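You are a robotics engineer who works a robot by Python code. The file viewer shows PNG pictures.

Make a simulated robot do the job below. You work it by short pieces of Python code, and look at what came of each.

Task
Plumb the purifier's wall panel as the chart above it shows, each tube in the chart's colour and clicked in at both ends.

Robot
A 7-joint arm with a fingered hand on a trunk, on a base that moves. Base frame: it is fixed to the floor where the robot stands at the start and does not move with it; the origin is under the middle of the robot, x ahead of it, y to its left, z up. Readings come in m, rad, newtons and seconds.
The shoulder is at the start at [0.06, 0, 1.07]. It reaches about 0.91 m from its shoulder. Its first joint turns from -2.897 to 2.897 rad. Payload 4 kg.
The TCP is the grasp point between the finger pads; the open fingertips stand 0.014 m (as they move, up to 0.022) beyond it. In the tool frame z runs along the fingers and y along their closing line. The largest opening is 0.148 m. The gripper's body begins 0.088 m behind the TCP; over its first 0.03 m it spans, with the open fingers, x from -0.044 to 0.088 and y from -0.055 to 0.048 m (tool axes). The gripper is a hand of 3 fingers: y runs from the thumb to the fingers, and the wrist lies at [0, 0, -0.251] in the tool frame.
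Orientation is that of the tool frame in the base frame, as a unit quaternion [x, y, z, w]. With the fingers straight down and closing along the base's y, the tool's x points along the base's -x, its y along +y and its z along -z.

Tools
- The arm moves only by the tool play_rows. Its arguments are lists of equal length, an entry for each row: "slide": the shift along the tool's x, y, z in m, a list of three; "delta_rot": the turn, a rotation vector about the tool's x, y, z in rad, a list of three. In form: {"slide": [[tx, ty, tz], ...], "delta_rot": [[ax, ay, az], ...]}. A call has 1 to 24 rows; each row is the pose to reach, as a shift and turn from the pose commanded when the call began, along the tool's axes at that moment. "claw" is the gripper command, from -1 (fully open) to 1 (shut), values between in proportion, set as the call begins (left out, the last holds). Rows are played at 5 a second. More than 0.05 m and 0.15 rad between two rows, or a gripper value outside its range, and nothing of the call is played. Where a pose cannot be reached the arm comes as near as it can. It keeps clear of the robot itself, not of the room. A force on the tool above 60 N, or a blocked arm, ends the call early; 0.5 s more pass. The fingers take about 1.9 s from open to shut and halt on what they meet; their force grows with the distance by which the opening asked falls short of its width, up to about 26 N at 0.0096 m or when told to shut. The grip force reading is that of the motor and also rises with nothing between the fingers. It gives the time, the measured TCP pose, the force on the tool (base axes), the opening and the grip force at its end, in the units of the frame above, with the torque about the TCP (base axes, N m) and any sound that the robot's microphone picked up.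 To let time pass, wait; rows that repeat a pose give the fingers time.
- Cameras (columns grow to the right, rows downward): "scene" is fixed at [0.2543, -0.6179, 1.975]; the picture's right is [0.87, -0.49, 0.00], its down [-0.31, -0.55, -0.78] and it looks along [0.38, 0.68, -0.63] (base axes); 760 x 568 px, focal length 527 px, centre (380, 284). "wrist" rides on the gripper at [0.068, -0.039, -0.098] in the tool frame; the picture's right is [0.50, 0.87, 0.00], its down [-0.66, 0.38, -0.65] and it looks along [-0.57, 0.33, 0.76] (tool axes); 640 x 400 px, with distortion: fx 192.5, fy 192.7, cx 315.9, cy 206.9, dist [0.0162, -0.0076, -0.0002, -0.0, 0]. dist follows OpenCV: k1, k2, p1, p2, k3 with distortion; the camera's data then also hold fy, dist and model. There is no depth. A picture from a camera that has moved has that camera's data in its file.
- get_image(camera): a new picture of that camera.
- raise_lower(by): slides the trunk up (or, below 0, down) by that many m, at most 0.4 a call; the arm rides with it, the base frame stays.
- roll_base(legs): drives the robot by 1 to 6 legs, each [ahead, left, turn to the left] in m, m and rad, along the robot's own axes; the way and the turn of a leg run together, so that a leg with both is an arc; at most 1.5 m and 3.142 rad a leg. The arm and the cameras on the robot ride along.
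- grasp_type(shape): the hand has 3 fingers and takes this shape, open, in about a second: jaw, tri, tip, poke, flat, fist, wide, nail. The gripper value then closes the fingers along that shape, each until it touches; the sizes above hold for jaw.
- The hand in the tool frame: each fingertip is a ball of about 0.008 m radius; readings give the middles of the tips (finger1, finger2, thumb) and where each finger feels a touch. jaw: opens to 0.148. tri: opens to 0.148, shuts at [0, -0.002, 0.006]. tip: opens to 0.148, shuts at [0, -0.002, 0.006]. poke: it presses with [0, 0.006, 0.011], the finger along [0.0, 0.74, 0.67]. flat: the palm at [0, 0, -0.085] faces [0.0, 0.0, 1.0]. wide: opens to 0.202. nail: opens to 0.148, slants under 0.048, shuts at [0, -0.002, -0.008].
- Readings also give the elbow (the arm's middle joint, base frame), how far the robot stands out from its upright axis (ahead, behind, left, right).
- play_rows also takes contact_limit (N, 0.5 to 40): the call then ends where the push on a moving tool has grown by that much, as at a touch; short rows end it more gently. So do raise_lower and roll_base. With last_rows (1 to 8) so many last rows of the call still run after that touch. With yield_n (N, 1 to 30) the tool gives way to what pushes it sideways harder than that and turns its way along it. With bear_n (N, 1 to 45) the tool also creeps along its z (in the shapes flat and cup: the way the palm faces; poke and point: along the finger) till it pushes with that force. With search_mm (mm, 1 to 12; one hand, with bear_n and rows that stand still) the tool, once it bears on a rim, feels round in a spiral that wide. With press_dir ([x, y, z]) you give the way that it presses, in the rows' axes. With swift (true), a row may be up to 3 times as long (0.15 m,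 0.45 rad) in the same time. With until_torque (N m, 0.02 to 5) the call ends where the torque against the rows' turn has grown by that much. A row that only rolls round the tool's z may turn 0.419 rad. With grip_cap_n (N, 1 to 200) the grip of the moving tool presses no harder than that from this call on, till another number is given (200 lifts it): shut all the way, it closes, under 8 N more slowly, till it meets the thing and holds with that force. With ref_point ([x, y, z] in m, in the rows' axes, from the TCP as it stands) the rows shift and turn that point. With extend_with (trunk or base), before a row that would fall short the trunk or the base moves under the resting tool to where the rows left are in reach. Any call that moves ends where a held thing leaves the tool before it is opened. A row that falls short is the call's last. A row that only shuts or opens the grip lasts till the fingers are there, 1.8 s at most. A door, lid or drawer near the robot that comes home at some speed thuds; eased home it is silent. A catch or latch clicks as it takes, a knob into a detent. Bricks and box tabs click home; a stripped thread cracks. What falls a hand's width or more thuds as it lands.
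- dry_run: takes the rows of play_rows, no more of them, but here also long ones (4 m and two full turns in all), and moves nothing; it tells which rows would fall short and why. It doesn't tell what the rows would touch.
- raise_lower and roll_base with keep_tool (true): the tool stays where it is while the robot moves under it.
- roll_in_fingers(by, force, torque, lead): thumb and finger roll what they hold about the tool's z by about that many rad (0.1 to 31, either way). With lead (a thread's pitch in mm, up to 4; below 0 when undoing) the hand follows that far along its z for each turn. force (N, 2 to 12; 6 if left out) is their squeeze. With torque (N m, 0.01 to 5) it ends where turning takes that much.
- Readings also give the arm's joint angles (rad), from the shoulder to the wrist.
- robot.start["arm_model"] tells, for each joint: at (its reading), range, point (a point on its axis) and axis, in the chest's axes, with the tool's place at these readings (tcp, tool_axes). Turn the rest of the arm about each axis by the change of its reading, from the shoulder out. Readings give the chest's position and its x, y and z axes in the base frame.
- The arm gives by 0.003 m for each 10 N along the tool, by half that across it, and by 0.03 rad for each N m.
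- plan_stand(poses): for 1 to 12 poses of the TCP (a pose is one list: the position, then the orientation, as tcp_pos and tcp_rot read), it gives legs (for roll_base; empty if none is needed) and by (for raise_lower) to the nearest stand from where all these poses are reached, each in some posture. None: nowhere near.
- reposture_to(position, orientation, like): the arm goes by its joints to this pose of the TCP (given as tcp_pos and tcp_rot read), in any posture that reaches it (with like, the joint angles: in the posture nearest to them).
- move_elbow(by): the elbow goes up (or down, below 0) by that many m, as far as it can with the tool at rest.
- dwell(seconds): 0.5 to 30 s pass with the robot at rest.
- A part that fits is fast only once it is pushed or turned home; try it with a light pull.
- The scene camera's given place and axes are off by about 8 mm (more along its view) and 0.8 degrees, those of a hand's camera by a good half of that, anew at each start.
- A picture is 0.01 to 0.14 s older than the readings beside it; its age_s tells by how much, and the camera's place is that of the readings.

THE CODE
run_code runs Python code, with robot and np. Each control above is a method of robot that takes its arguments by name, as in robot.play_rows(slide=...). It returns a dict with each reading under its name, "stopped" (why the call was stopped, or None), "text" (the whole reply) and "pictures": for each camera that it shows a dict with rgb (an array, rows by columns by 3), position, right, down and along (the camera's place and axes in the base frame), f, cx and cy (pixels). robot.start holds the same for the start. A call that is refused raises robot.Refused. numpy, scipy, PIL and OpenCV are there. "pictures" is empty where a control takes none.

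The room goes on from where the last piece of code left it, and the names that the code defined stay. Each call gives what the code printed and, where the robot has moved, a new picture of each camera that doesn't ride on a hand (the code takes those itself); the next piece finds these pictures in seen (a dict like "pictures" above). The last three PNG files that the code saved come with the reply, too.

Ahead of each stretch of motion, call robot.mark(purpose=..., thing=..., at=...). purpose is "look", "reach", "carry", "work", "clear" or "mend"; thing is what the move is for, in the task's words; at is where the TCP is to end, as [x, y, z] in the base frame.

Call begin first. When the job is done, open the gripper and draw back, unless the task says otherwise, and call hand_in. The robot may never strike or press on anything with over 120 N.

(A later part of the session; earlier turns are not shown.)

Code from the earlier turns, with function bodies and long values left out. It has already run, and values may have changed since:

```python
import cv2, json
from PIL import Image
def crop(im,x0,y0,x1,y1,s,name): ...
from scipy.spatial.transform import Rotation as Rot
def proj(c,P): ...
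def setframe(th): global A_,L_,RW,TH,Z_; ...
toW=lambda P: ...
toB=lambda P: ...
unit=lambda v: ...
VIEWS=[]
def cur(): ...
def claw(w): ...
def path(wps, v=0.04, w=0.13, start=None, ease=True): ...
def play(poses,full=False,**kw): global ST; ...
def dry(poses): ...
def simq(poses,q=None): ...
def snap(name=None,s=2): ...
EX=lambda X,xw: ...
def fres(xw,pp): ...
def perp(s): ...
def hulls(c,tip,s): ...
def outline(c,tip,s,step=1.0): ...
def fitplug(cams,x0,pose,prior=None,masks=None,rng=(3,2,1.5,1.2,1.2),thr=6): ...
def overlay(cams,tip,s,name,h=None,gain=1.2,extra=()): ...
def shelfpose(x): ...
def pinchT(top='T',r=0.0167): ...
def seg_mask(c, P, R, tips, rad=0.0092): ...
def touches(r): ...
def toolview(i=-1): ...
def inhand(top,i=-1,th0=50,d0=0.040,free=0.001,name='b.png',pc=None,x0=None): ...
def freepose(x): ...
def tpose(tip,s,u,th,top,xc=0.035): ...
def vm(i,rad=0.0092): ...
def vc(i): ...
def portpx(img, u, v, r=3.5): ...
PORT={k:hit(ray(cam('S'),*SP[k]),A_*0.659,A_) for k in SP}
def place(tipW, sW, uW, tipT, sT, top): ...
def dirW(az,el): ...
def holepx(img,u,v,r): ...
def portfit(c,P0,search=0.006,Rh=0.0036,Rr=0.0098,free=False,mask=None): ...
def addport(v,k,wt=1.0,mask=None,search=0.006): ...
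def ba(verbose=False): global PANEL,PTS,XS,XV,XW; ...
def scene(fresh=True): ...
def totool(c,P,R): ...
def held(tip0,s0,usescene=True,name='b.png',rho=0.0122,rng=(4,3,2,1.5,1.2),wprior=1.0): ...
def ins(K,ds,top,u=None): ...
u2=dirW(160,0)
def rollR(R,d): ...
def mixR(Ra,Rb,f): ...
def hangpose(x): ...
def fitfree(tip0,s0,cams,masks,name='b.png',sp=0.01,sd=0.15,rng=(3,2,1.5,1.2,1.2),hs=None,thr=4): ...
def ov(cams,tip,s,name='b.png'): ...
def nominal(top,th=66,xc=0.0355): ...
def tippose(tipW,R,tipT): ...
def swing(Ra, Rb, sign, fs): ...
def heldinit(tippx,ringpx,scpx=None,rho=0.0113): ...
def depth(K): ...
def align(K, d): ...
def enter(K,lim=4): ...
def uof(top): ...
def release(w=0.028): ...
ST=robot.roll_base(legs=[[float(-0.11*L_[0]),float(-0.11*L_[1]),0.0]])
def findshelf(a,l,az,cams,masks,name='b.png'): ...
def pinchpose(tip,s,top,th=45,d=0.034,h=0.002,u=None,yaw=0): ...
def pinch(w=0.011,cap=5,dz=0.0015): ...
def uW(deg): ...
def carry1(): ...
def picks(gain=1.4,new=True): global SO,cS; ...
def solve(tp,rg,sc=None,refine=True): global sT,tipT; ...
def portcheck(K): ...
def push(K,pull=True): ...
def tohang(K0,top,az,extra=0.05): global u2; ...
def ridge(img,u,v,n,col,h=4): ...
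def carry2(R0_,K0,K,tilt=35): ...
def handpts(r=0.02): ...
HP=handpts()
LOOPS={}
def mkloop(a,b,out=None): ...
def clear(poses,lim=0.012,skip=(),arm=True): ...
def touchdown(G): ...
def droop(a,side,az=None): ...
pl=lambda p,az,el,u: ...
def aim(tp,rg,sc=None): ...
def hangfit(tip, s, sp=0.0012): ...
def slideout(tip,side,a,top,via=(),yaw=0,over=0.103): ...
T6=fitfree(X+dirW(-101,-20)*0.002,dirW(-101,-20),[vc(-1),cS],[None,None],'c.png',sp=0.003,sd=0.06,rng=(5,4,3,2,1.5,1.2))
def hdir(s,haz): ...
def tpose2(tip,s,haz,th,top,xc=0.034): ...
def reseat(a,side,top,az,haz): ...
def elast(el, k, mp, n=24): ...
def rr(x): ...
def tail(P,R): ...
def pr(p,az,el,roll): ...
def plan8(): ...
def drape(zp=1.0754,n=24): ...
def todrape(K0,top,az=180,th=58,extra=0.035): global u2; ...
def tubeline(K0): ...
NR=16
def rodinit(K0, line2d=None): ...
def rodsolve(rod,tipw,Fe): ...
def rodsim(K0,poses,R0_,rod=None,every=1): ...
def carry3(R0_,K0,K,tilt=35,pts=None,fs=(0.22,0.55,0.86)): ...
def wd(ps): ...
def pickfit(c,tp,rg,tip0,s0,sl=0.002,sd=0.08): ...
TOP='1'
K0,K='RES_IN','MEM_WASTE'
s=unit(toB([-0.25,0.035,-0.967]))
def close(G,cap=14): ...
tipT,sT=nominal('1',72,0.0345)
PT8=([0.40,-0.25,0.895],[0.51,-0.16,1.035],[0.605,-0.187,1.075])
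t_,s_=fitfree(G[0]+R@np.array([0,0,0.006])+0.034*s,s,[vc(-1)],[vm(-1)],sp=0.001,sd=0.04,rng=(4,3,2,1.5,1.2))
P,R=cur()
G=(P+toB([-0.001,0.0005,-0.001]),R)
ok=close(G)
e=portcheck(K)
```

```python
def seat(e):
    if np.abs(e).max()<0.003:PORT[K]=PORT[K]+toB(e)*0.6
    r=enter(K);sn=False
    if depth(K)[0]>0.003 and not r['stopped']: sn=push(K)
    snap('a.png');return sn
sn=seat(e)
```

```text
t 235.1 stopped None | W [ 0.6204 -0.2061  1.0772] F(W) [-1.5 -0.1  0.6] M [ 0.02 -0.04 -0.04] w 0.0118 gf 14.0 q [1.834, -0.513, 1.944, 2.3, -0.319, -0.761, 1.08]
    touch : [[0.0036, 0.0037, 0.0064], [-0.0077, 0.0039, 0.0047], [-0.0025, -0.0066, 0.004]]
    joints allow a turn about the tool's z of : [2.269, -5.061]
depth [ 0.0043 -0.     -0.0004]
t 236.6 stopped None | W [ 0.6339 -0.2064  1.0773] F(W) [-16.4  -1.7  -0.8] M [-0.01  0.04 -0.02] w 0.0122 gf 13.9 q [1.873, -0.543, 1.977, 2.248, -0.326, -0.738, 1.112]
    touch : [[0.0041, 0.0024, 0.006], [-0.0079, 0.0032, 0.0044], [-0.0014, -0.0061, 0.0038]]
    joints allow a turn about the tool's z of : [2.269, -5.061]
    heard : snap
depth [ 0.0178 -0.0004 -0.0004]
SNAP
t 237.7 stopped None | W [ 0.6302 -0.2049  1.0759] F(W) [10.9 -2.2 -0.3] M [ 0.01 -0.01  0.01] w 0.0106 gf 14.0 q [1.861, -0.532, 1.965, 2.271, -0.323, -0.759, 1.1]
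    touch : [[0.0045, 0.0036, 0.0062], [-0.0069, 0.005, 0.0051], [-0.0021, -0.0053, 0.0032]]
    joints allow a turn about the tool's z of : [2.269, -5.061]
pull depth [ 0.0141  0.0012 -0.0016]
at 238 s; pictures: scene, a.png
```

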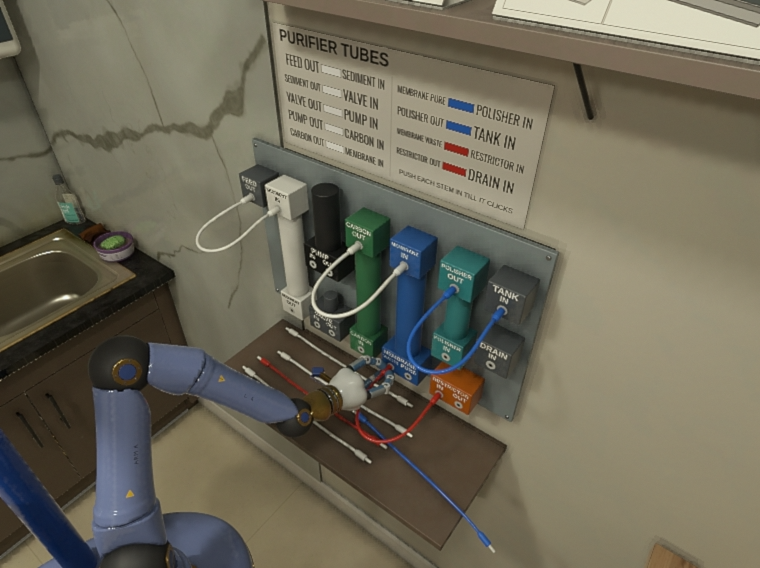

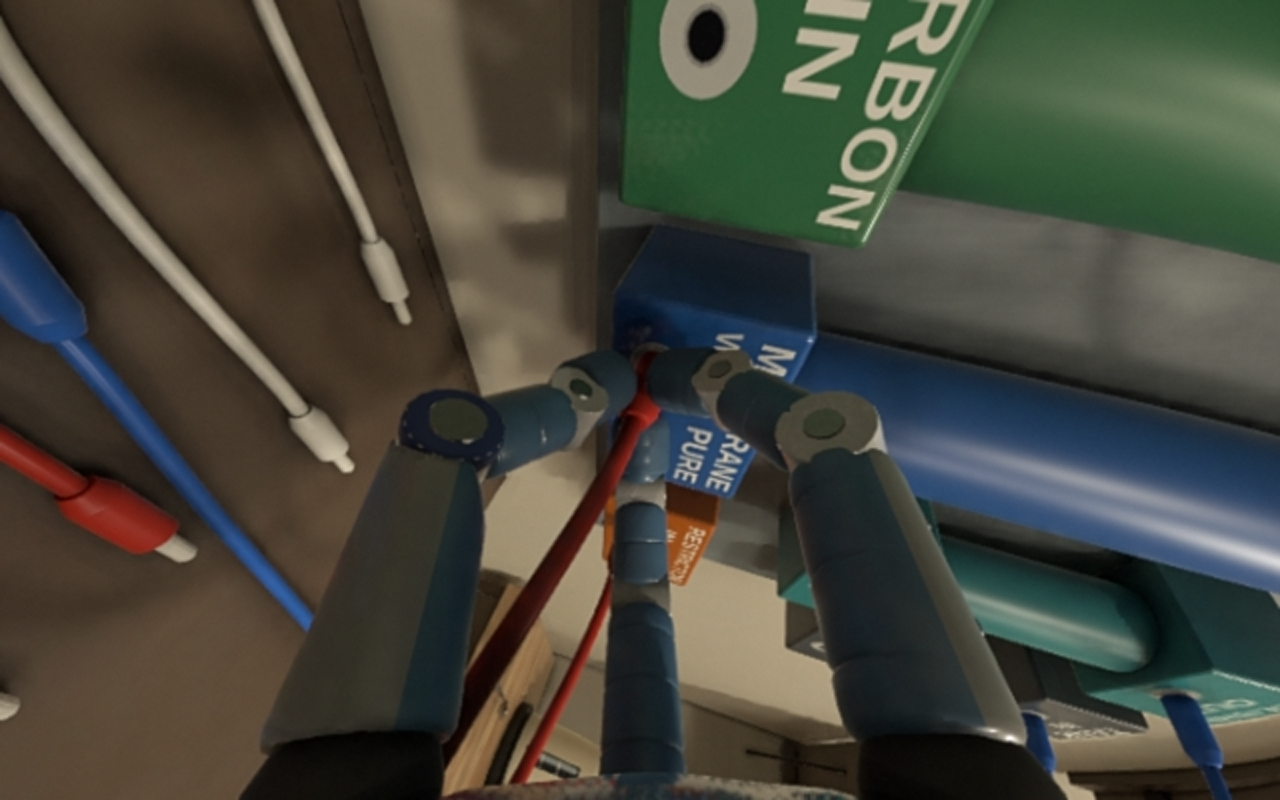

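```python
def rodloop(K0,K,tw=0):
    # settled loop between two ports, by the rod model
    p0_,p1=toW(PORT[K0]),toW(PORT[K]);d=unit(p1-p0_);ax=np.cross([-1,0,0],d);F0=np.c_[[-1,0,0],[0,-1,0],[0,0,1.]]
    t=np.clip(((np.arange(NR)+.5)/NR-0.15)/0.7,0,1)*np.pi
    rod=dict(p0=p0_-[0.03,0,0],F0=F0,R=Rot.from_rotvec(np.outer(t,ax))*Rot.from_matrix(F0))
    Fe=Rot.from_rotvec([np.radians(tw),0,0]).as_matrix()@Rot.from_rotvec(np.pi*ax).as_matrix()@F0
    for _ in range(2):X,f,w=rodsolve(rod,p1+[0.016,0,0],Fe)
    X=np.vstack([p0_-[0.005,0,0],X,p1-[0.005,0,0]]);return np.vstack([X,(X[1:]+X[:-1])/2])
LOOPS['RES_IN']=rodloop('RES_IN','MEM_WASTE');print(LOOPS['RES_IN'][:19].round(3).tolist())
cS=scene();im=cv2.resize(cS['rgb'][330:480,320:500],None,fx=6,fy=6,interpolation=cv2.INTER_CUBIC)
for q in proj(cS,toB(LOOPS['RES_IN'])):cv2.circle(im,(int((q[0]-320+.5)*6),int((q[1]-330+.5)*6)),2,(0,255,255),-1)
Image.fromarray(im).save('a.png')
old=(TOP,tipT,sT);TOP='T';tipT,sT=nominal('T',72,0.0345)
for tl in(30,15,0,-15,-30,-45,-60):
    print(tl,end='');clear([place(PORT['MEM_PURE']+A_*d,A_,uW(tl),tipT,sT,TOP) for d in(-0.014,0.016)],lim=0.03,arm=False)
TOP,tipT,sT=old
print(HP.shape)
```

```text
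[[0.651, -0.34, 1.076], [0.626, -0.34, 1.076], [0.605, -0.341, 1.075], [0.583, -0.342, 1.071], [0.562, -0.341, 1.066], [0.542, -0.336, 1.06], [0.522, -0.328, 1.054], [0.506, -0.314, 1.048], [0.496, -0.296, 1.044], [0.492, -0.274, 1.043], [0.496, -0.253, 1.044], [0.506, -0.235, 1.048], [0.522, -0.221, 1.054], [0.542, -0.213, 1.06], [0.562, -0.209, 1.066], [0.583, -0.207, 1.071], [0.605, -0.208, 1.075], [0.626, -0.209, 1.076], [0.651, -0.209, 1.076]]
30  near loop RES_IN [(0, 'f', -0.01), (1, 'f', -0.004)]
  near MEM_IN [(1, 'f', 0.003)]
15  near loop RES_IN [(0, 'f', -0.01), (1, 'f', -0.005)]
  near MEM_IN [(1, 'f', 0.003)]
0  near loop RES_IN [(0, 'f', -0.011), (1, 'f', -0.007)]
  near MEM_IN [(1, 'f', 0.003)]
-15  near loop RES_IN [(0, 'f', -0.003), (1, 'f', -0.008)]
  near MEM_IN [(1, 'f', 0.003)]
-30  near loop RES_IN [(0, 'f', 0.004), (1, 'f', 0.001)]
  near MEM_IN [(1, 'f', 0.003)]
-45  near loop RES_IN [(0, 'p', 0.008), (1, 'c', 0.004)]
  near MEM_IN [(1, 'f', 0.003)]
  near RES [(1, 'f', 0.026)]
-60  near loop RES_IN [(0, 'p', 0.0), (1, 'c', 0.001)]
  near MEM_IN [(1, 'f', 0.003)]
  near RES [(1, 'f', 0.021)]
(35, 5)
at 238 s; pictures: a.png
```

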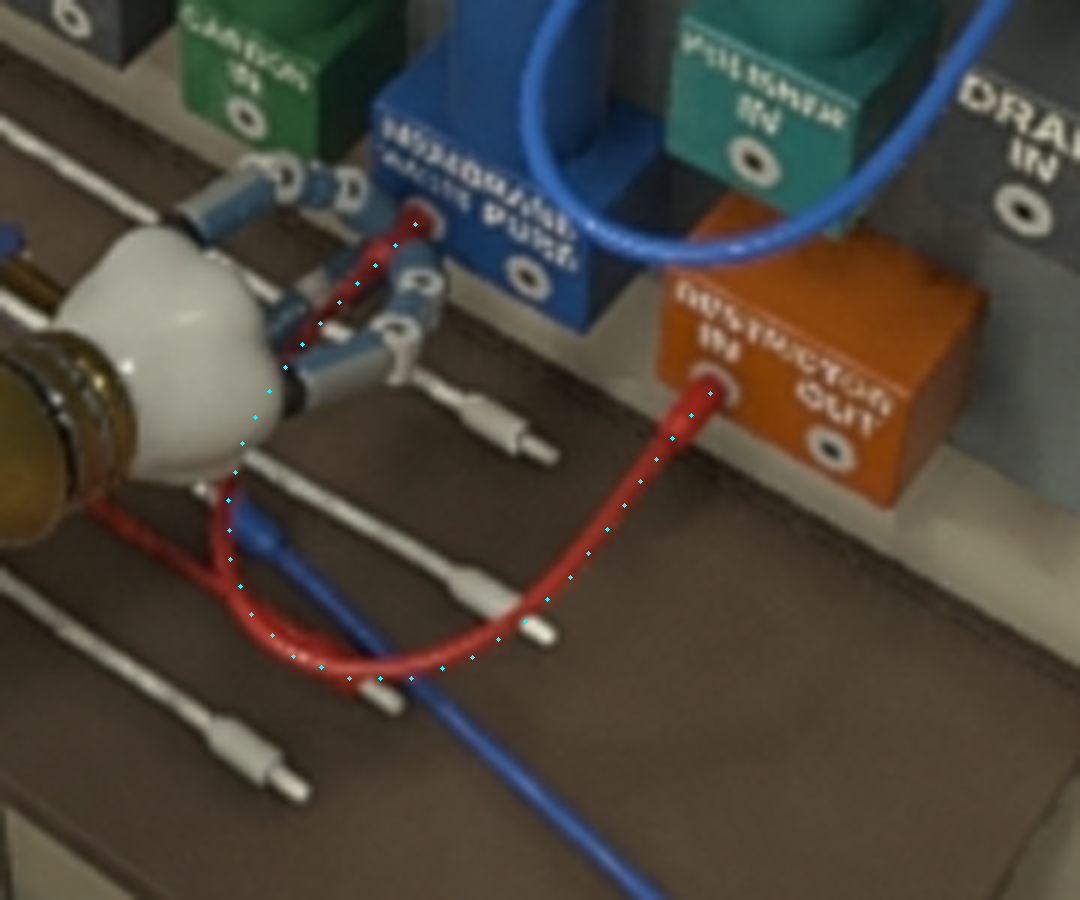

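```python
tip,s=T6;ov([cS],tip,s,'b.png')
P,R=cur();u=uof(TOP)
G=tpose2(tip,s,-95,54,'T');clear([G],lim=0.02)
un=unit(Z_-s*s[2]);pre=(G[0]+un*0.03,G[1])
print('turn',np.degrees(Rot.from_matrix(R.T@G[1]).as_rotvec()).round(0))
wpsA=[(P+u*0.035-A_*0.025,R),(toB([0.575,-0.27,1.15]),mixR(R,G[1],0.25)),(toB([0.55,-0.43,1.11]),mixR(R,G[1],0.62)),(toB([0.525,-0.535,1.0]),mixR(R,G[1],0.93)),pre]
psA=path(wpsA);clear(psA,lim=0.02);wd(psA)
old=(TOP,tipT,sT);TOP='T';tipT,sT=nominal('T',72,0.0345)
print('start',toW(G[0]+G[1]@tipT),toW(G[1]@sT))
def plan6():
    return [pr([0.52,-0.60,1.0],-88,-22,-8),pr([0.53,-0.625,1.13],-60,-8,-25),pr([0.53,-0.54,1.17],-18,-2,-35),pr([0.53,-0.38,1.16],-3,0,-40),pr([0.555,-0.275,1.135],0,0,-42),pr([0.615,-0.259,1.088],0,0,-42),place(PORT['MEM_PURE']-A_*0.014,A_,uW(-42),tipT,sT,TOP)]
psB=path(plan6(),start=G);clear(psB,lim=0.012);wd(psB)
for P_,R_ in psB[::2]:print(toW(P_+R_@tipT).round(3),tail(P_,R_).round(3))
r=dry(psA+[G]+psB)
TOP,tipT,sT=old
```

```text
near shelf [(0, 'f', 0.001)]
turn [  94.   18. -117.]
  near MEM_IN [(0, 'f', 0.017)]
  near loop RES_IN [(0, 'f', 0.004)]
  near loop POL_OUT [(10, 'p', 0.007), (11, 'p', -0.012), (12, 'p', -0.029), (13, 'p', -0.039), (14, 'p', -0.035), (15, 'a', -0.024), (16, 'a', -0.013), (17, 'a', 0.006)]
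wrist-shoulder min 0.327 max 0.582
start [ 0.5193 -0.5712  0.8888] [-0.0706 -0.8064 -0.5872]
  near loop RES_IN [(21, 'f', 0.008), (22, 'f', 0.004), (23, 'p', 0.009)]
wrist-shoulder min 0.321 max 0.542
[ 0.519 -0.577  0.909] [ 0.533 -0.369  0.631]
[ 0.52  -0.598  0.99 ] [ 0.516 -0.396  0.691]
[ 0.523 -0.616  1.067] [ 0.484 -0.426  0.751]
[ 0.528 -0.625  1.118] [ 0.449 -0.453  0.792]
[ 0.532 -0.619  1.142] [ 0.417 -0.473  0.809]
[ 0.532 -0.597  1.158] [ 0.387 -0.485  0.821]
[ 0.53  -0.56   1.168] [ 0.364 -0.487  0.829]
[ 0.53  -0.493  1.169] [ 0.353 -0.459  0.826]
[ 0.53  -0.412  1.163] [ 0.352 -0.397  0.819]
[ 0.535 -0.333  1.153] [ 0.356 -0.33   0.809]
[ 0.563 -0.27   1.127] [ 0.384 -0.27   0.783]
[ 0.625 -0.258  1.083] [ 0.446 -0.258  0.738]
48 rows; dry: every row is in reach
fingertips at the last pose, as now bent (base frame): [[0.655, -0.005, 1.066], [0.648, 0.01, 1.079], [0.661, -0.006, 1.083]]
at 238 s; pictures: scene, b.png
```

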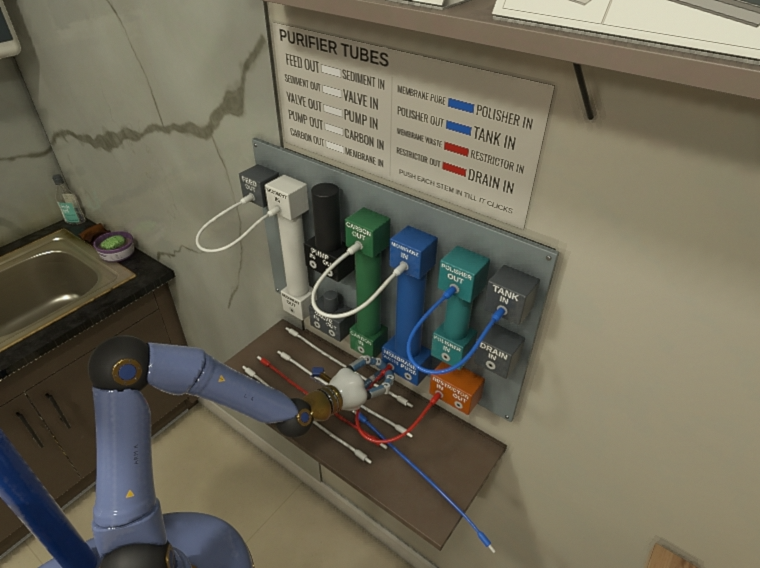

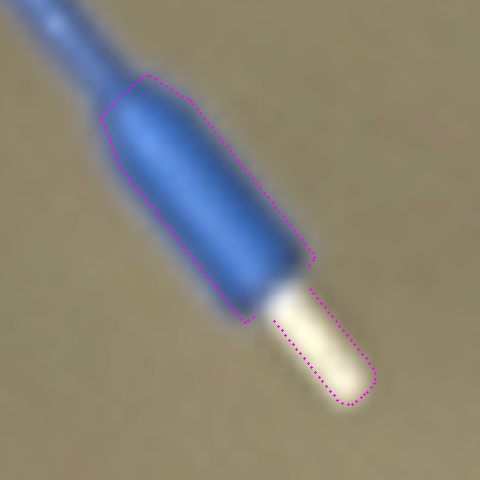

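```python
for th in(48,50,52,54):
    for haz in(-101,-95,-88):
        print(th,haz,end='');clear([tpose2(tip,s,haz,th,'T',0.033)],lim=0.03,arm=False)
G=tpose2(tip,s,-97,50,'T',0.033);pre=(G[0]+un*0.028,G[1])
wpsA=[(P+u*0.035-A_*0.025,R),(toB([0.565,-0.29,1.135]),mixR(R,G[1],0.2)),(toB([0.53,-0.43,1.075]),mixR(R,G[1],0.5)),(toB([0.515,-0.525,0.99]),mixR(R,G[1],0.82)),pre]
psA=path(wpsA);clear(psA,lim=0.025);wd(psA);r=dry(psA)
```

```text
48 -101  near shelf [(0, 'f', 0.004)]
48 -95  near shelf [(0, 'f', 0.007)]
48 -88  near shelf [(0, 'f', 0.008)]
50 -101  near shelf [(0, 'f', 0.003)]
50 -95  near shelf [(0, 'f', 0.005)]
50 -88  near shelf [(0, 'f', 0.006)]
52 -101  near shelf [(0, 'f', 0.002)]
52 -95  near shelf [(0, 'f', 0.003)]
52 -88  near shelf [(0, 'f', 0.004)]
54 -101  near shelf [(0, 'f', -0.0)]
  near loop RES_IN [(0, 'p', 0.027)]
54 -95  near shelf [(0, 'f', 0.001)]
  near loop RES_IN [(0, 'p', 0.029)]
54 -88  near shelf [(0, 'f', 0.002)]
  near MEM_IN [(0, 'f', 0.017)]
  near loop RES_IN [(0, 'f', 0.003), (1, 'f', 0.021), (2, 'f', 0.015)]
wrist-shoulder min 0.324 max 0.567
23 rows; dry: every row is in reach
fingertips at the last pose, as now bent (base frame): [[0.68, -0.306, 0.933], [0.7, -0.299, 0.933], [0.693, -0.316, 0.942]]
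at 238 s; pictures: scene
```

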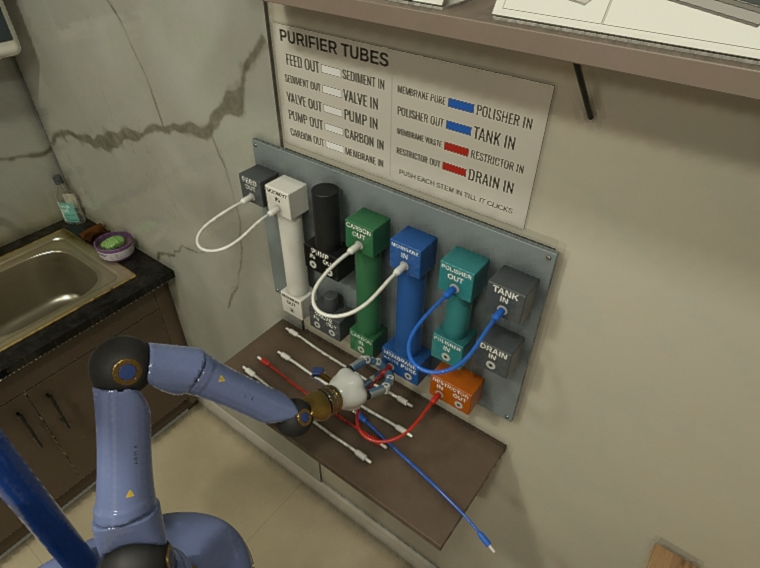

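```python
robot.mark(purpose='clear',thing='red tube in MEMBRANE WASTE',at=wpsA[0][0].tolist())
release(0.026)
P,R=cur();wpsA[0]=(P+u*0.035-A_*0.025,R)
robot.mark(purpose='reach',thing='blue tube',at=G[0].tolist())
psA=path(wpsA);r=play(psA[:4])
if not r['stopped']:r=play(psA[4:],claw=claw(0.032))
snap('a.png')
tip,s=fitfree(T6[0],T6[1],[vc(-1),scene()],[vm(-1),None],sp=0.002,sd=0.04,rng=(4,3,2,1.5,1.2))
```

```text
t 240.2 stopped None | W [ 0.6301 -0.2049  1.0764] F(W) [-0.4  0.2 -0.3] M [ 0.01 -0.03 -0.01] w 0.0244 gf 0.0 q [1.864, -0.534, 1.969, 2.265, -0.325, -0.756, 1.103]
    mean force : [0.58, -0.13, 0.12]
    joints allow a turn about the tool's z of : [2.269, -5.061]
[[0.0184, 0.0095, 0.0055], [-0.0188, 0.0093, 0.0057], [-0.0008, -0.0207, 0.0068]]
t 241.4 stopped None | W [ 0.571  -0.248   1.1313] F(W) [-0.3 -1.1 -0.1] M [0.03 0.02 0.02] w 0.0244 gf 0.1 q [1.201, -0.056, 1.216, 2.258, -0.991, -0.414, 1.077]
    joints allow a turn about the tool's z of : [1.92, -5.061]
t 245.6 stopped None | W [ 0.5194 -0.5497  0.9396] F(W) [0.1 0.6 0. ] M [0.01 0.02 0.02] w 0.0304 gf 0.1 q [-0.374, 0.97, -0.915, 1.321, -2.857, -0.836, 0.958]
    joints allow a turn about the tool's z of : [2.443, -3.84]
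fit n [101, 88] rms 0.4 sd [0.0002 0.0001 0.0004 0.0132 0.0109]
tip W [ 0.5152 -0.5745  0.8975] dir W [-0.1878 -0.9231 -0.3356]
at 246 s; pictures: scene, a.png, b.png
```

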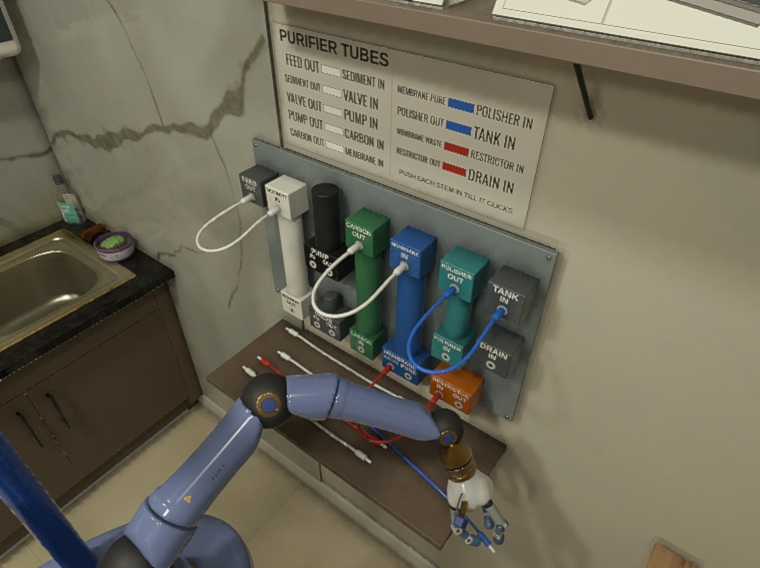

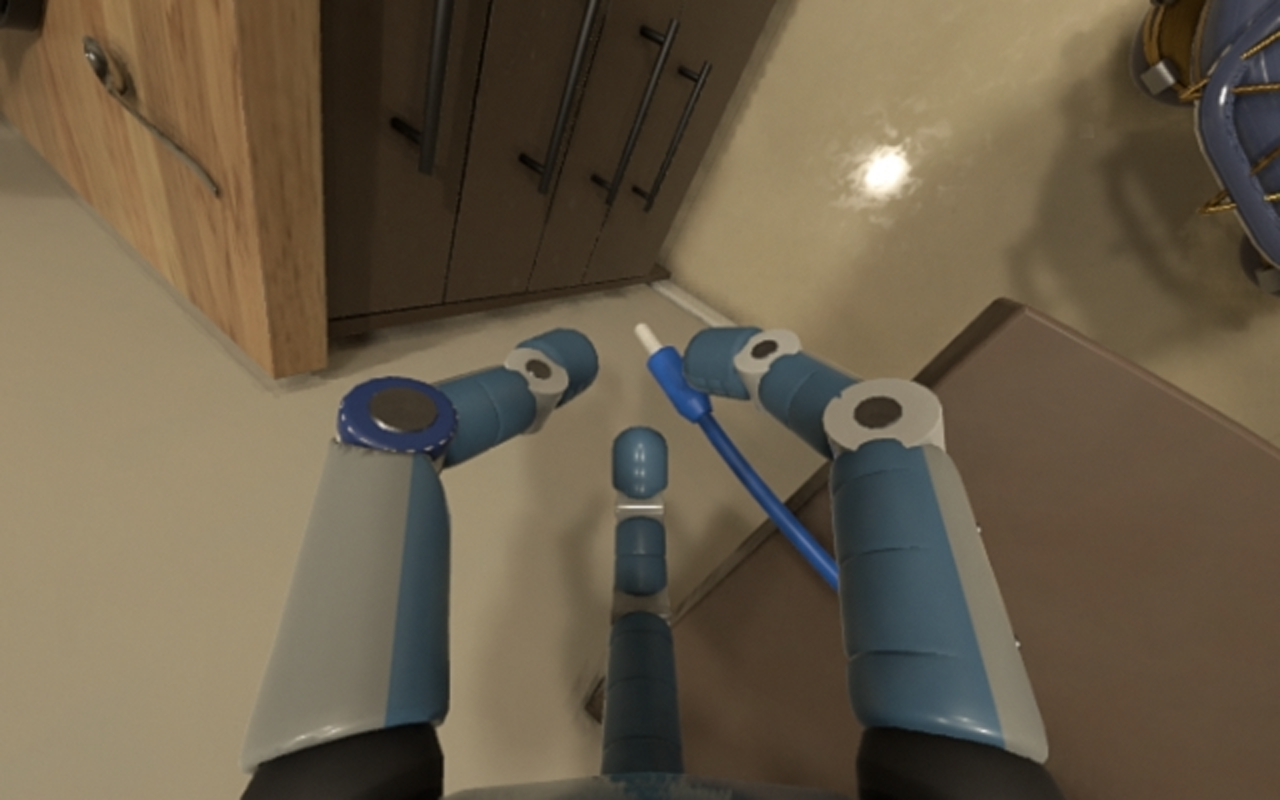

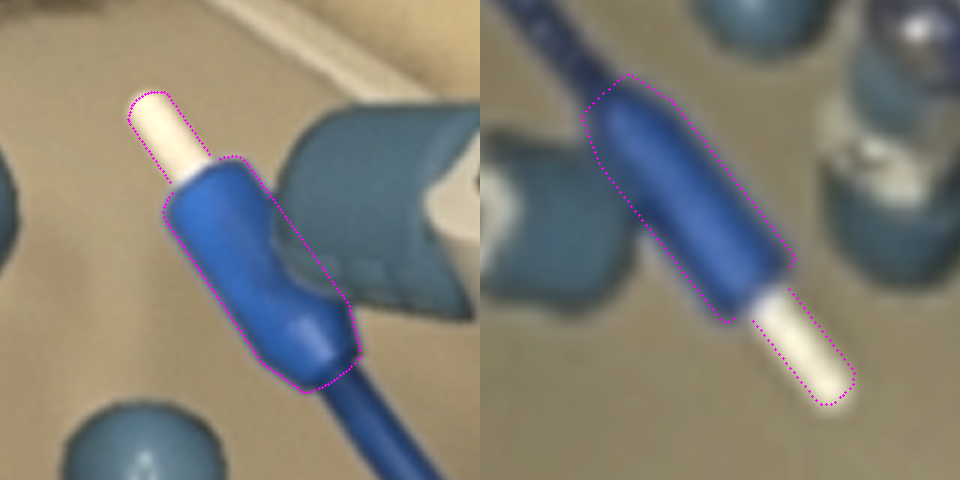

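```python
TOP='T';K='MEM_PURE';tipT,sT=nominal('T',70,0.034)
G=tpose2(tip,s,-96,50,'T',0.033);ps=path([G],v=0.009,w=0.07)
print(toW(ST['elbow']) if 'elbow' in ST else ST.keys())
psB=path(plan6(),start=G);clear(ps+psB,lim=0.012);r=dry(ps+psB);print(simq(ps+psB).round(2)[::3])
```

```text
[ 0.3459 -0.1715  1.2399]
  near shelf [(3, 'f', 0.009), (4, 'f', 0.006)]
  near loop RES_IN [(26, 'f', 0.009), (27, 'f', 0.005), (28, 'f', 0.011)]
29 rows; dry: every row is in reach
fingertips at the last pose, as now bent (base frame): [[0.661, -0.007, 1.054], [0.649, 0.021, 1.081], [0.675, -0.008, 1.093]]
[[-0.4   1.   -0.97  1.33 -2.78 -0.84  0.91  0.  ]
 [-0.45  1.08 -1.08  1.35 -2.58 -0.84  0.79  0.  ]
 [-0.58  1.1  -1.27  1.46 -2.47 -0.74  0.71  0.  ]
 [-0.7   0.9  -1.36  1.7  -2.29 -0.34  0.38  0.  ]
 [ 0.22  0.28 -0.16  1.84 -2.48  0.11 -0.08  0.  ]
 [ 1.55  0.56  1.31  1.88 -2.83  0.05 -0.31  0.  ]
 [ 1.68  0.79  1.49  1.83 -2.68 -0.3  -0.71  0.  ]
 [ 1.77  0.82  1.63  2.06 -2.43 -0.33 -0.95  0.  ]
 [ 1.71  0.92  1.79  2.3  -2.21 -0.06 -1.14  0.  ]
 [ 1.28  1.29  1.68  2.23 -2.33  0.35 -1.28  0.  ]]
at 246 s; pictures: scene
```

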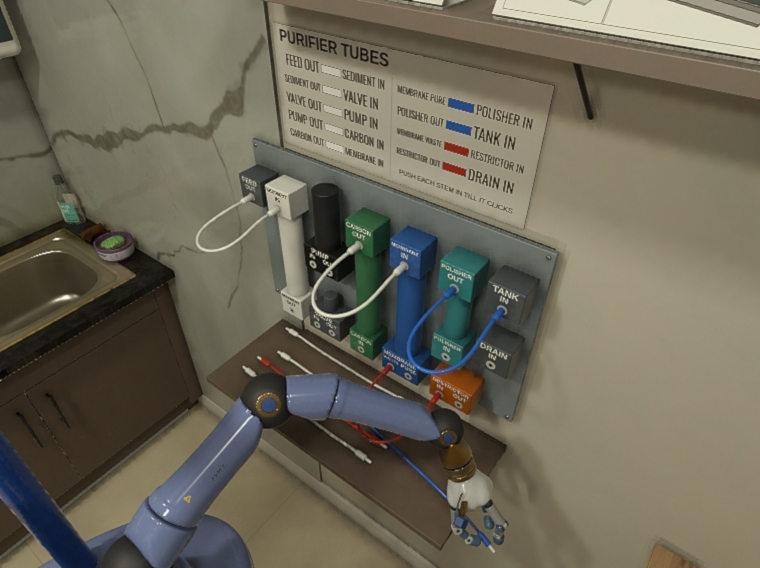

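```python
robot.mark(purpose='reach',thing='blue tube collar',at=G[0].tolist())
G=(G[0]-Z_*0.0007,G[1])
r=play(path([G],v=0.009,w=0.07));snap()
t_,s_=fitfree(tip,s,[vc(-1)],[vm(-1)],sp=0.0007,sd=0.03,rng=(3,2,1.5,1.2))
c_=toW(tpose2(t_,s_,-96,50,'T',0.033)[0]-cur()[0]);print('corr',c_)
if np.abs(c_).max()<0.004:
    G=(cur()[0]+toB(c_)*0.6-Z_*0.0005,G[1]);ok=close(G);print(ok)
crop(VIEWS[-1]['rgb'],0,0,640,400,2,'a.png')
```

```text
t 247.0 stopped None | W [ 0.5227 -0.5398  0.9122] F(W) [-0.3 -0.6  0.2] M [-0.01  0.    0.  ] w 0.0304 gf 0.0 q [-0.424, 1.049, -1.007, 1.358, -2.656, -0.812, 0.852]
    joints allow a turn about the tool's z of : [2.443, -3.84]
fit n [121] rms 0.35 sd [0.0002 0.0001 0.0003 0.0119 0.0077]
tip W [ 0.5168 -0.5757  0.8989] dir W [-0.1627 -0.929  -0.3324]
corr [-0.0002 -0.0022  0.0029]
t 248.6 stopped None | W [ 0.5229 -0.5417  0.9137] F(W) [ 0.7 -0.2 -0.4] M [0.04 0.03 0.01] w 0.0098 gf 14.3 q [-0.436, 1.08, -1.056, 1.346, -2.597, -0.84, 0.806]
    mean force : [0.34, -0.16, -0.37]
    touch : [[0.0075, 0.0046, 0.0054], [-0.0057, 0.0042, 0.0043], [-0.0003, -0.0035, 0.0074]]
    joints allow a turn about the tool's z of : [2.443, -3.84]
tips [[0.013, 0.0048, 0.0045], [-0.0111, 0.0049, 0.0046], [0.0002, -0.009, 0.0049]]
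sides [0.0241 0.0179 0.0188]
True
at 249 s; pictures: scene, b.png, a.png
```

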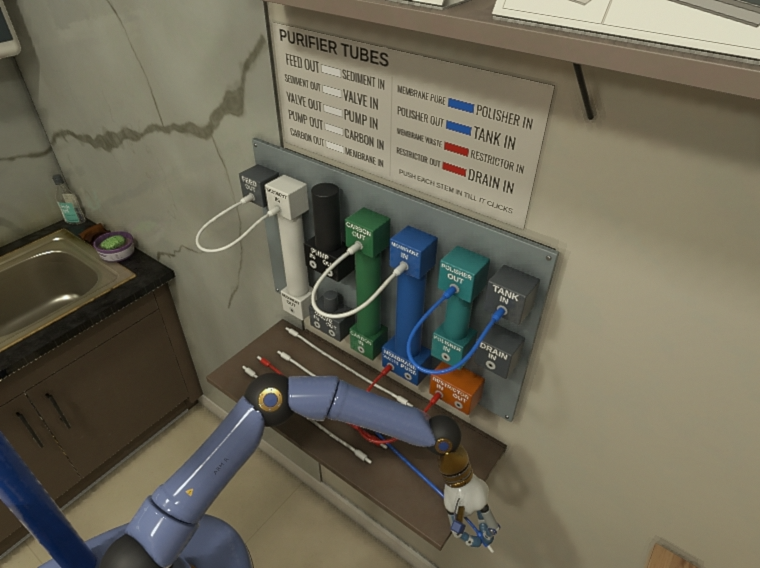

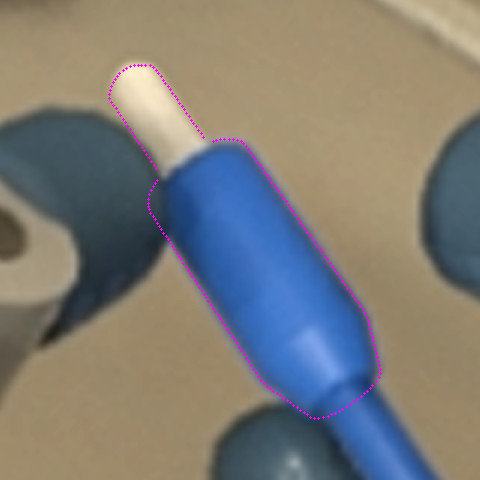

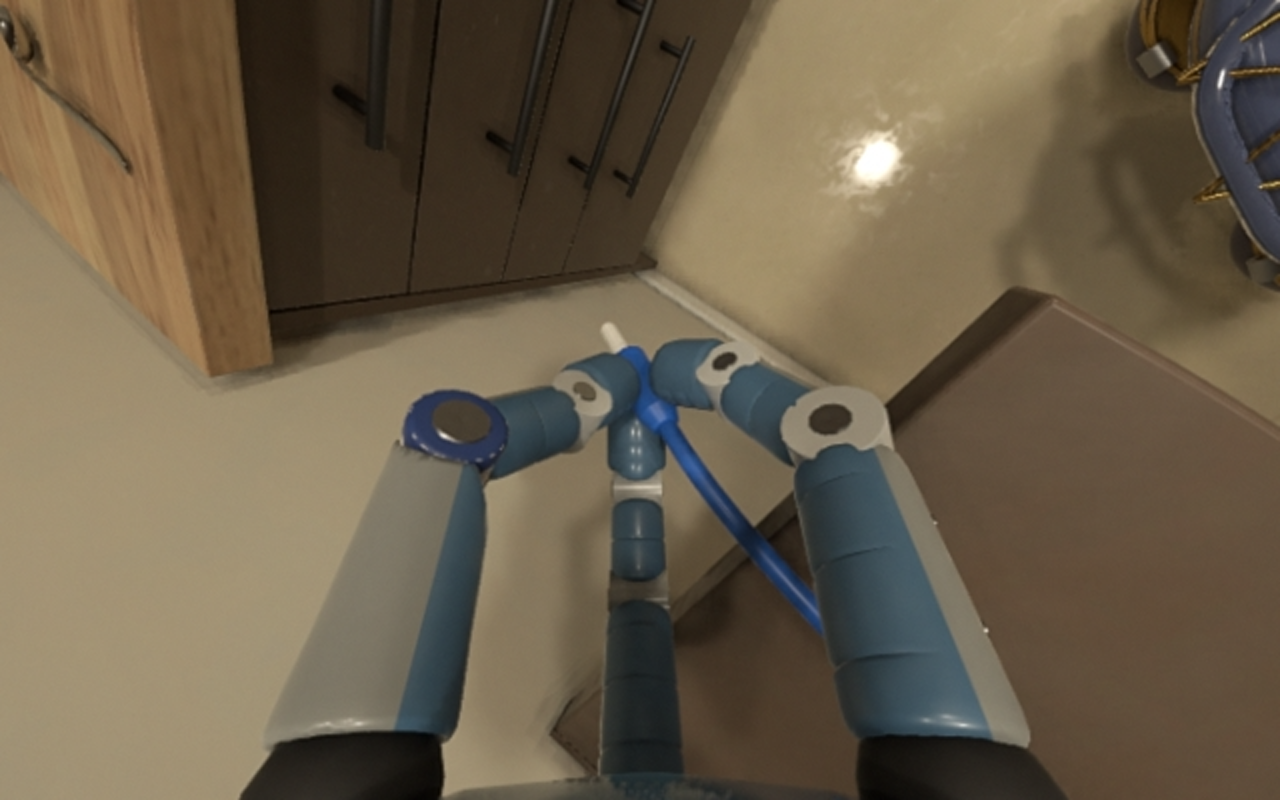

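```python
tipT,sT=nominal('T',65,0.034);tipT=tipT+np.array([0,0.003,0])
wB=plan6();robot.mark(purpose='carry',thing='blue tube to MEMBRANE PURE',at=wB[-1][0].tolist())
P,R=cur();R1=Rot.from_rotvec(-A_*np.radians(-8)).as_matrix()@R;print(toW(R[:,2]),toW(R1[:,2]))
r=play(path([(P+toB([0,-0.014,0.02]),R1)],v=0.012,w=0.07))
T=np.array(ST['fingertips']);print(T.tolist(),[round(float(np.linalg.norm(T[i]-T[(i+1)%3])),4) for i in range(3)]);snap('a.png')
```

```text
[-0.0556 -0.5021 -0.863 ] [-0.0556 -0.3771 -0.9245]
t 250.2 stopped None | W [ 0.5248 -0.5561  0.9353] F(W) [-0.6 -0.1  0.5] M [-0.03 -0.02 -0.03] w 0.0106 gf 14.3 q [-0.3, 1.072, -1.051, 1.168, -2.513, -1.054, 0.705]
    touch : [[0.0071, 0.0067, 0.0058], [-0.005, 0.0056, 0.0045], [0.0002, -0.0037, 0.0063]]
    joints allow a turn about the tool's z of : [2.443, -3.84]
[[0.0116, 0.0056, 0.0048], [-0.0113, 0.006, 0.0048], [-0.0004, -0.0082, 0.0034]] [0.0229, 0.018, 0.0183]
at 251 s; pictures: scene, a.png
```

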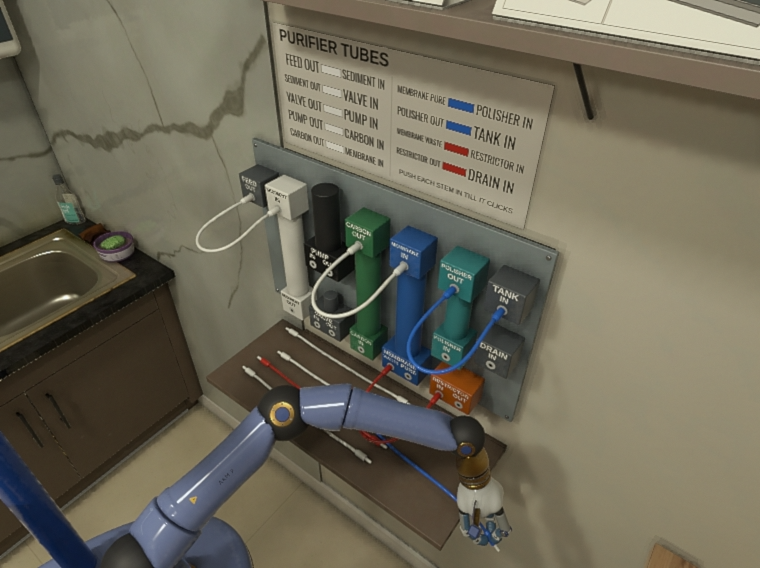

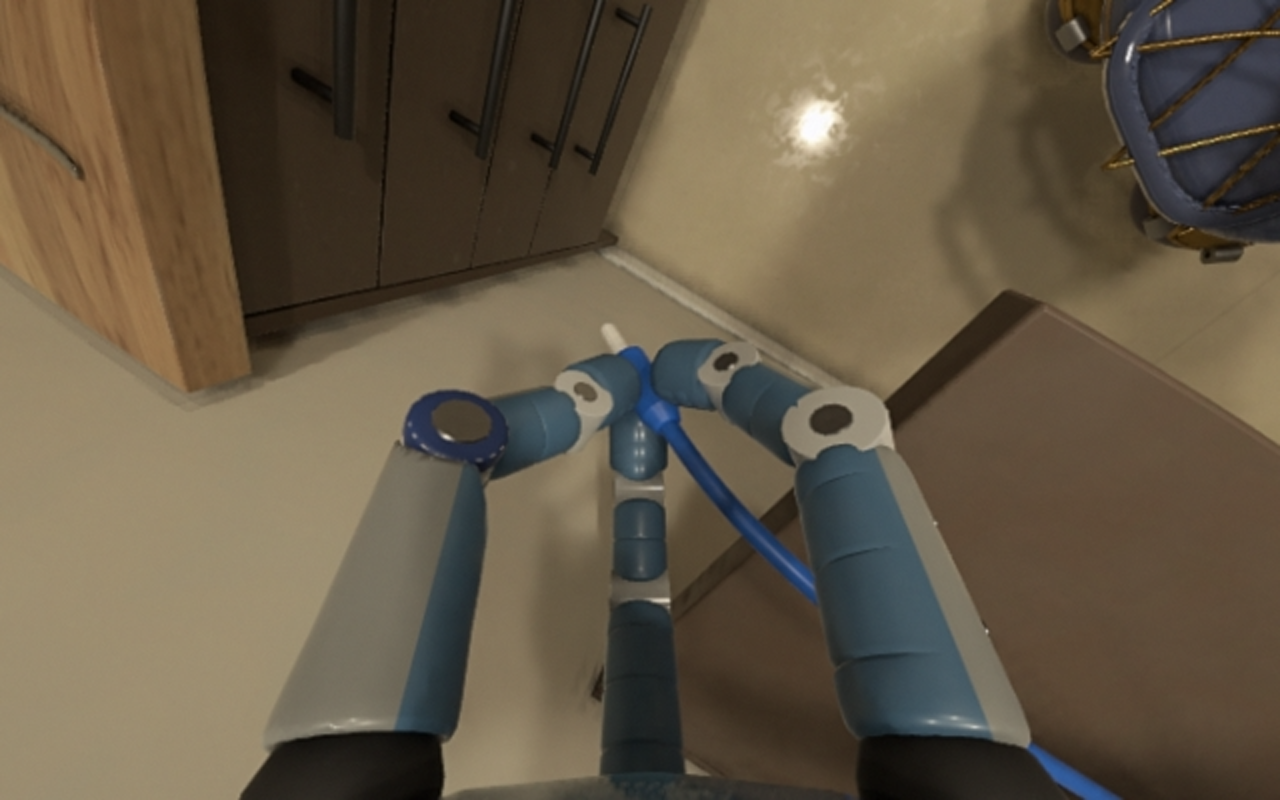

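```python
ims=[cv2.resize(np.clip(VIEWS[i]['rgb'][150:230,285:350]*1.4,0,255).astype(np.uint8),None,fx=10,fy=10,interpolation=cv2.INTER_CUBIC) for i in(-2,-1)]
Image.fromarray(np.hstack(ims)).save('a.png')
for i in(-2,-1):
    v=VIEWS[i]['rgb'].astype(float)[150:230,285:350];m=np.clip((v[...,2]-v[...,0]*0.6-v[...,1]*0.75)/20,0,1)[:66];yy,xx=np.mgrid[:66,:65]
    w=np.clip((v.sum(2)-520)/60,0,1)[:66]*(yy<28)*(xx<30);print('blue',(m*xx).sum()/m.sum(),(m*yy).sum()/m.sum(),m.sum(),'stem',(w*xx).sum()/w.sum(),(w*yy).sum()/w.sum())
```

```text
blue 39.454857221559095 48.087985492608574 544.55 stem 20.954151177199503 17.345105328376707
blue 40.29722867359728 48.17376778736268 542.5200000000001 stem 19.544217687074827 15.312925170068025
at 251 s; pictures: a.png
```

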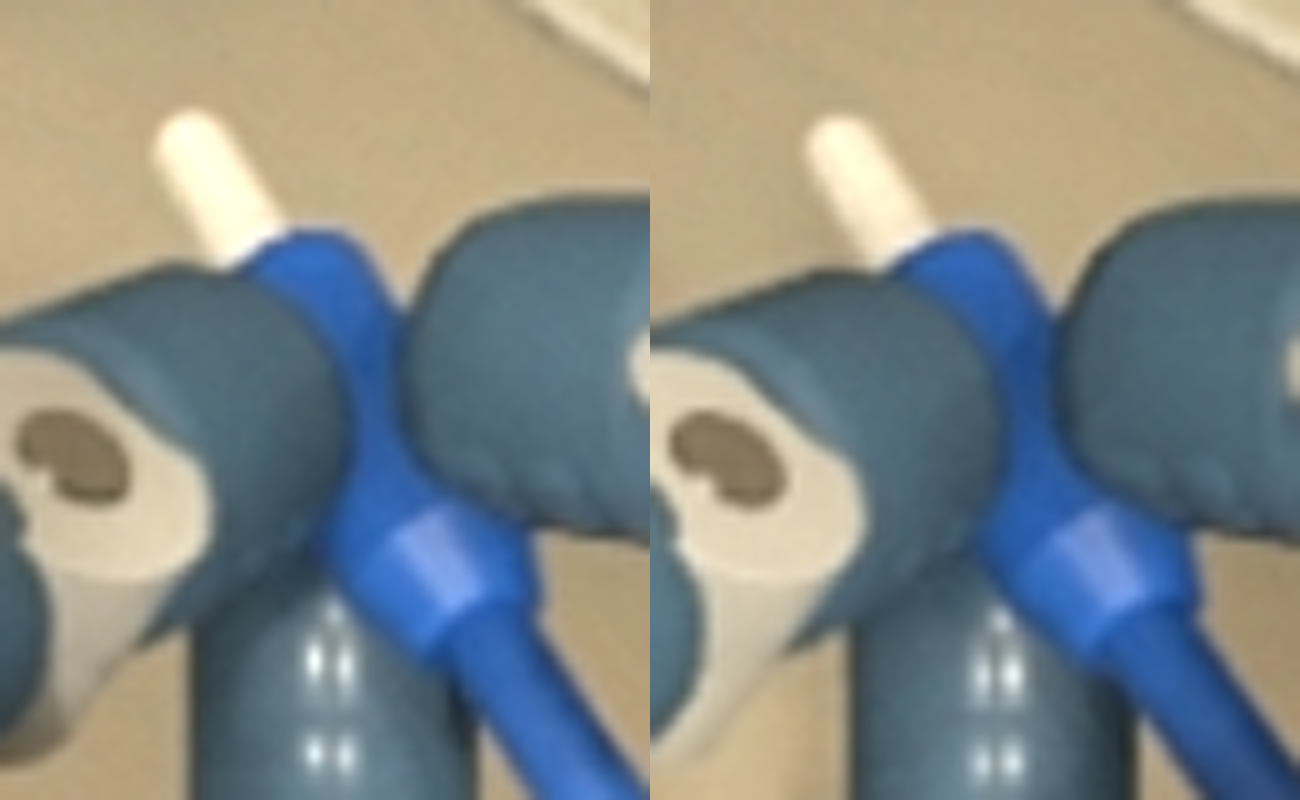

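```python
tip,s=toB([0.514,-0.585,0.884]),dirW(-100,-28);G=tpose2(tip,s,-96,60,'T');clear([G],lim=0.02)
robot.mark(purpose='mend',thing='blue tube collar',at=G[0].tolist())
ps=path([G],v=0.01,w=0.07);r=play(ps[:2]) if False else None
r=play([cur()]+ps,claw=claw(0.032));snap('a.png')
cS=scene();ov([vc(-1),cS],tip,s,'c.png')
tip,s=fitfree(tip,s,[vc(-1)],[vm(-1)],sp=0.0015,sd=0.05,rng=(6,4,3,2,1.5,1.2));ov([vc(-1),cS],tip,s,'b.png')
G=tpose2(tip,s,-96,59,'T');print('corr',toW(G[0]-cur()[0]))
```

```text
near shelf [(0, 'f', 0.007)]
t 253.6 stopped None | W [ 0.5177 -0.5514  0.9048] F(W) [ 0.1 -0.2  0.4] M [ 0.02 -0.03 -0.01] w 0.0315 gf 0.1 q [-0.464, 1.161, -1.157, 1.361, -2.456, -0.834, 0.724]
    joints allow a turn about the tool's z of : [2.443, -3.84]
fit n [123] rms 0.37 sd [0.0003 0.0001 0.0004 0.0115 0.0065]
tip W [ 0.5144 -0.5826  0.8884] dir W [-0.1264 -0.8931 -0.4318]
corr [0.0013 0.0025 0.0033]
at 254 s; pictures: scene, a.png, c.png, b.png
```

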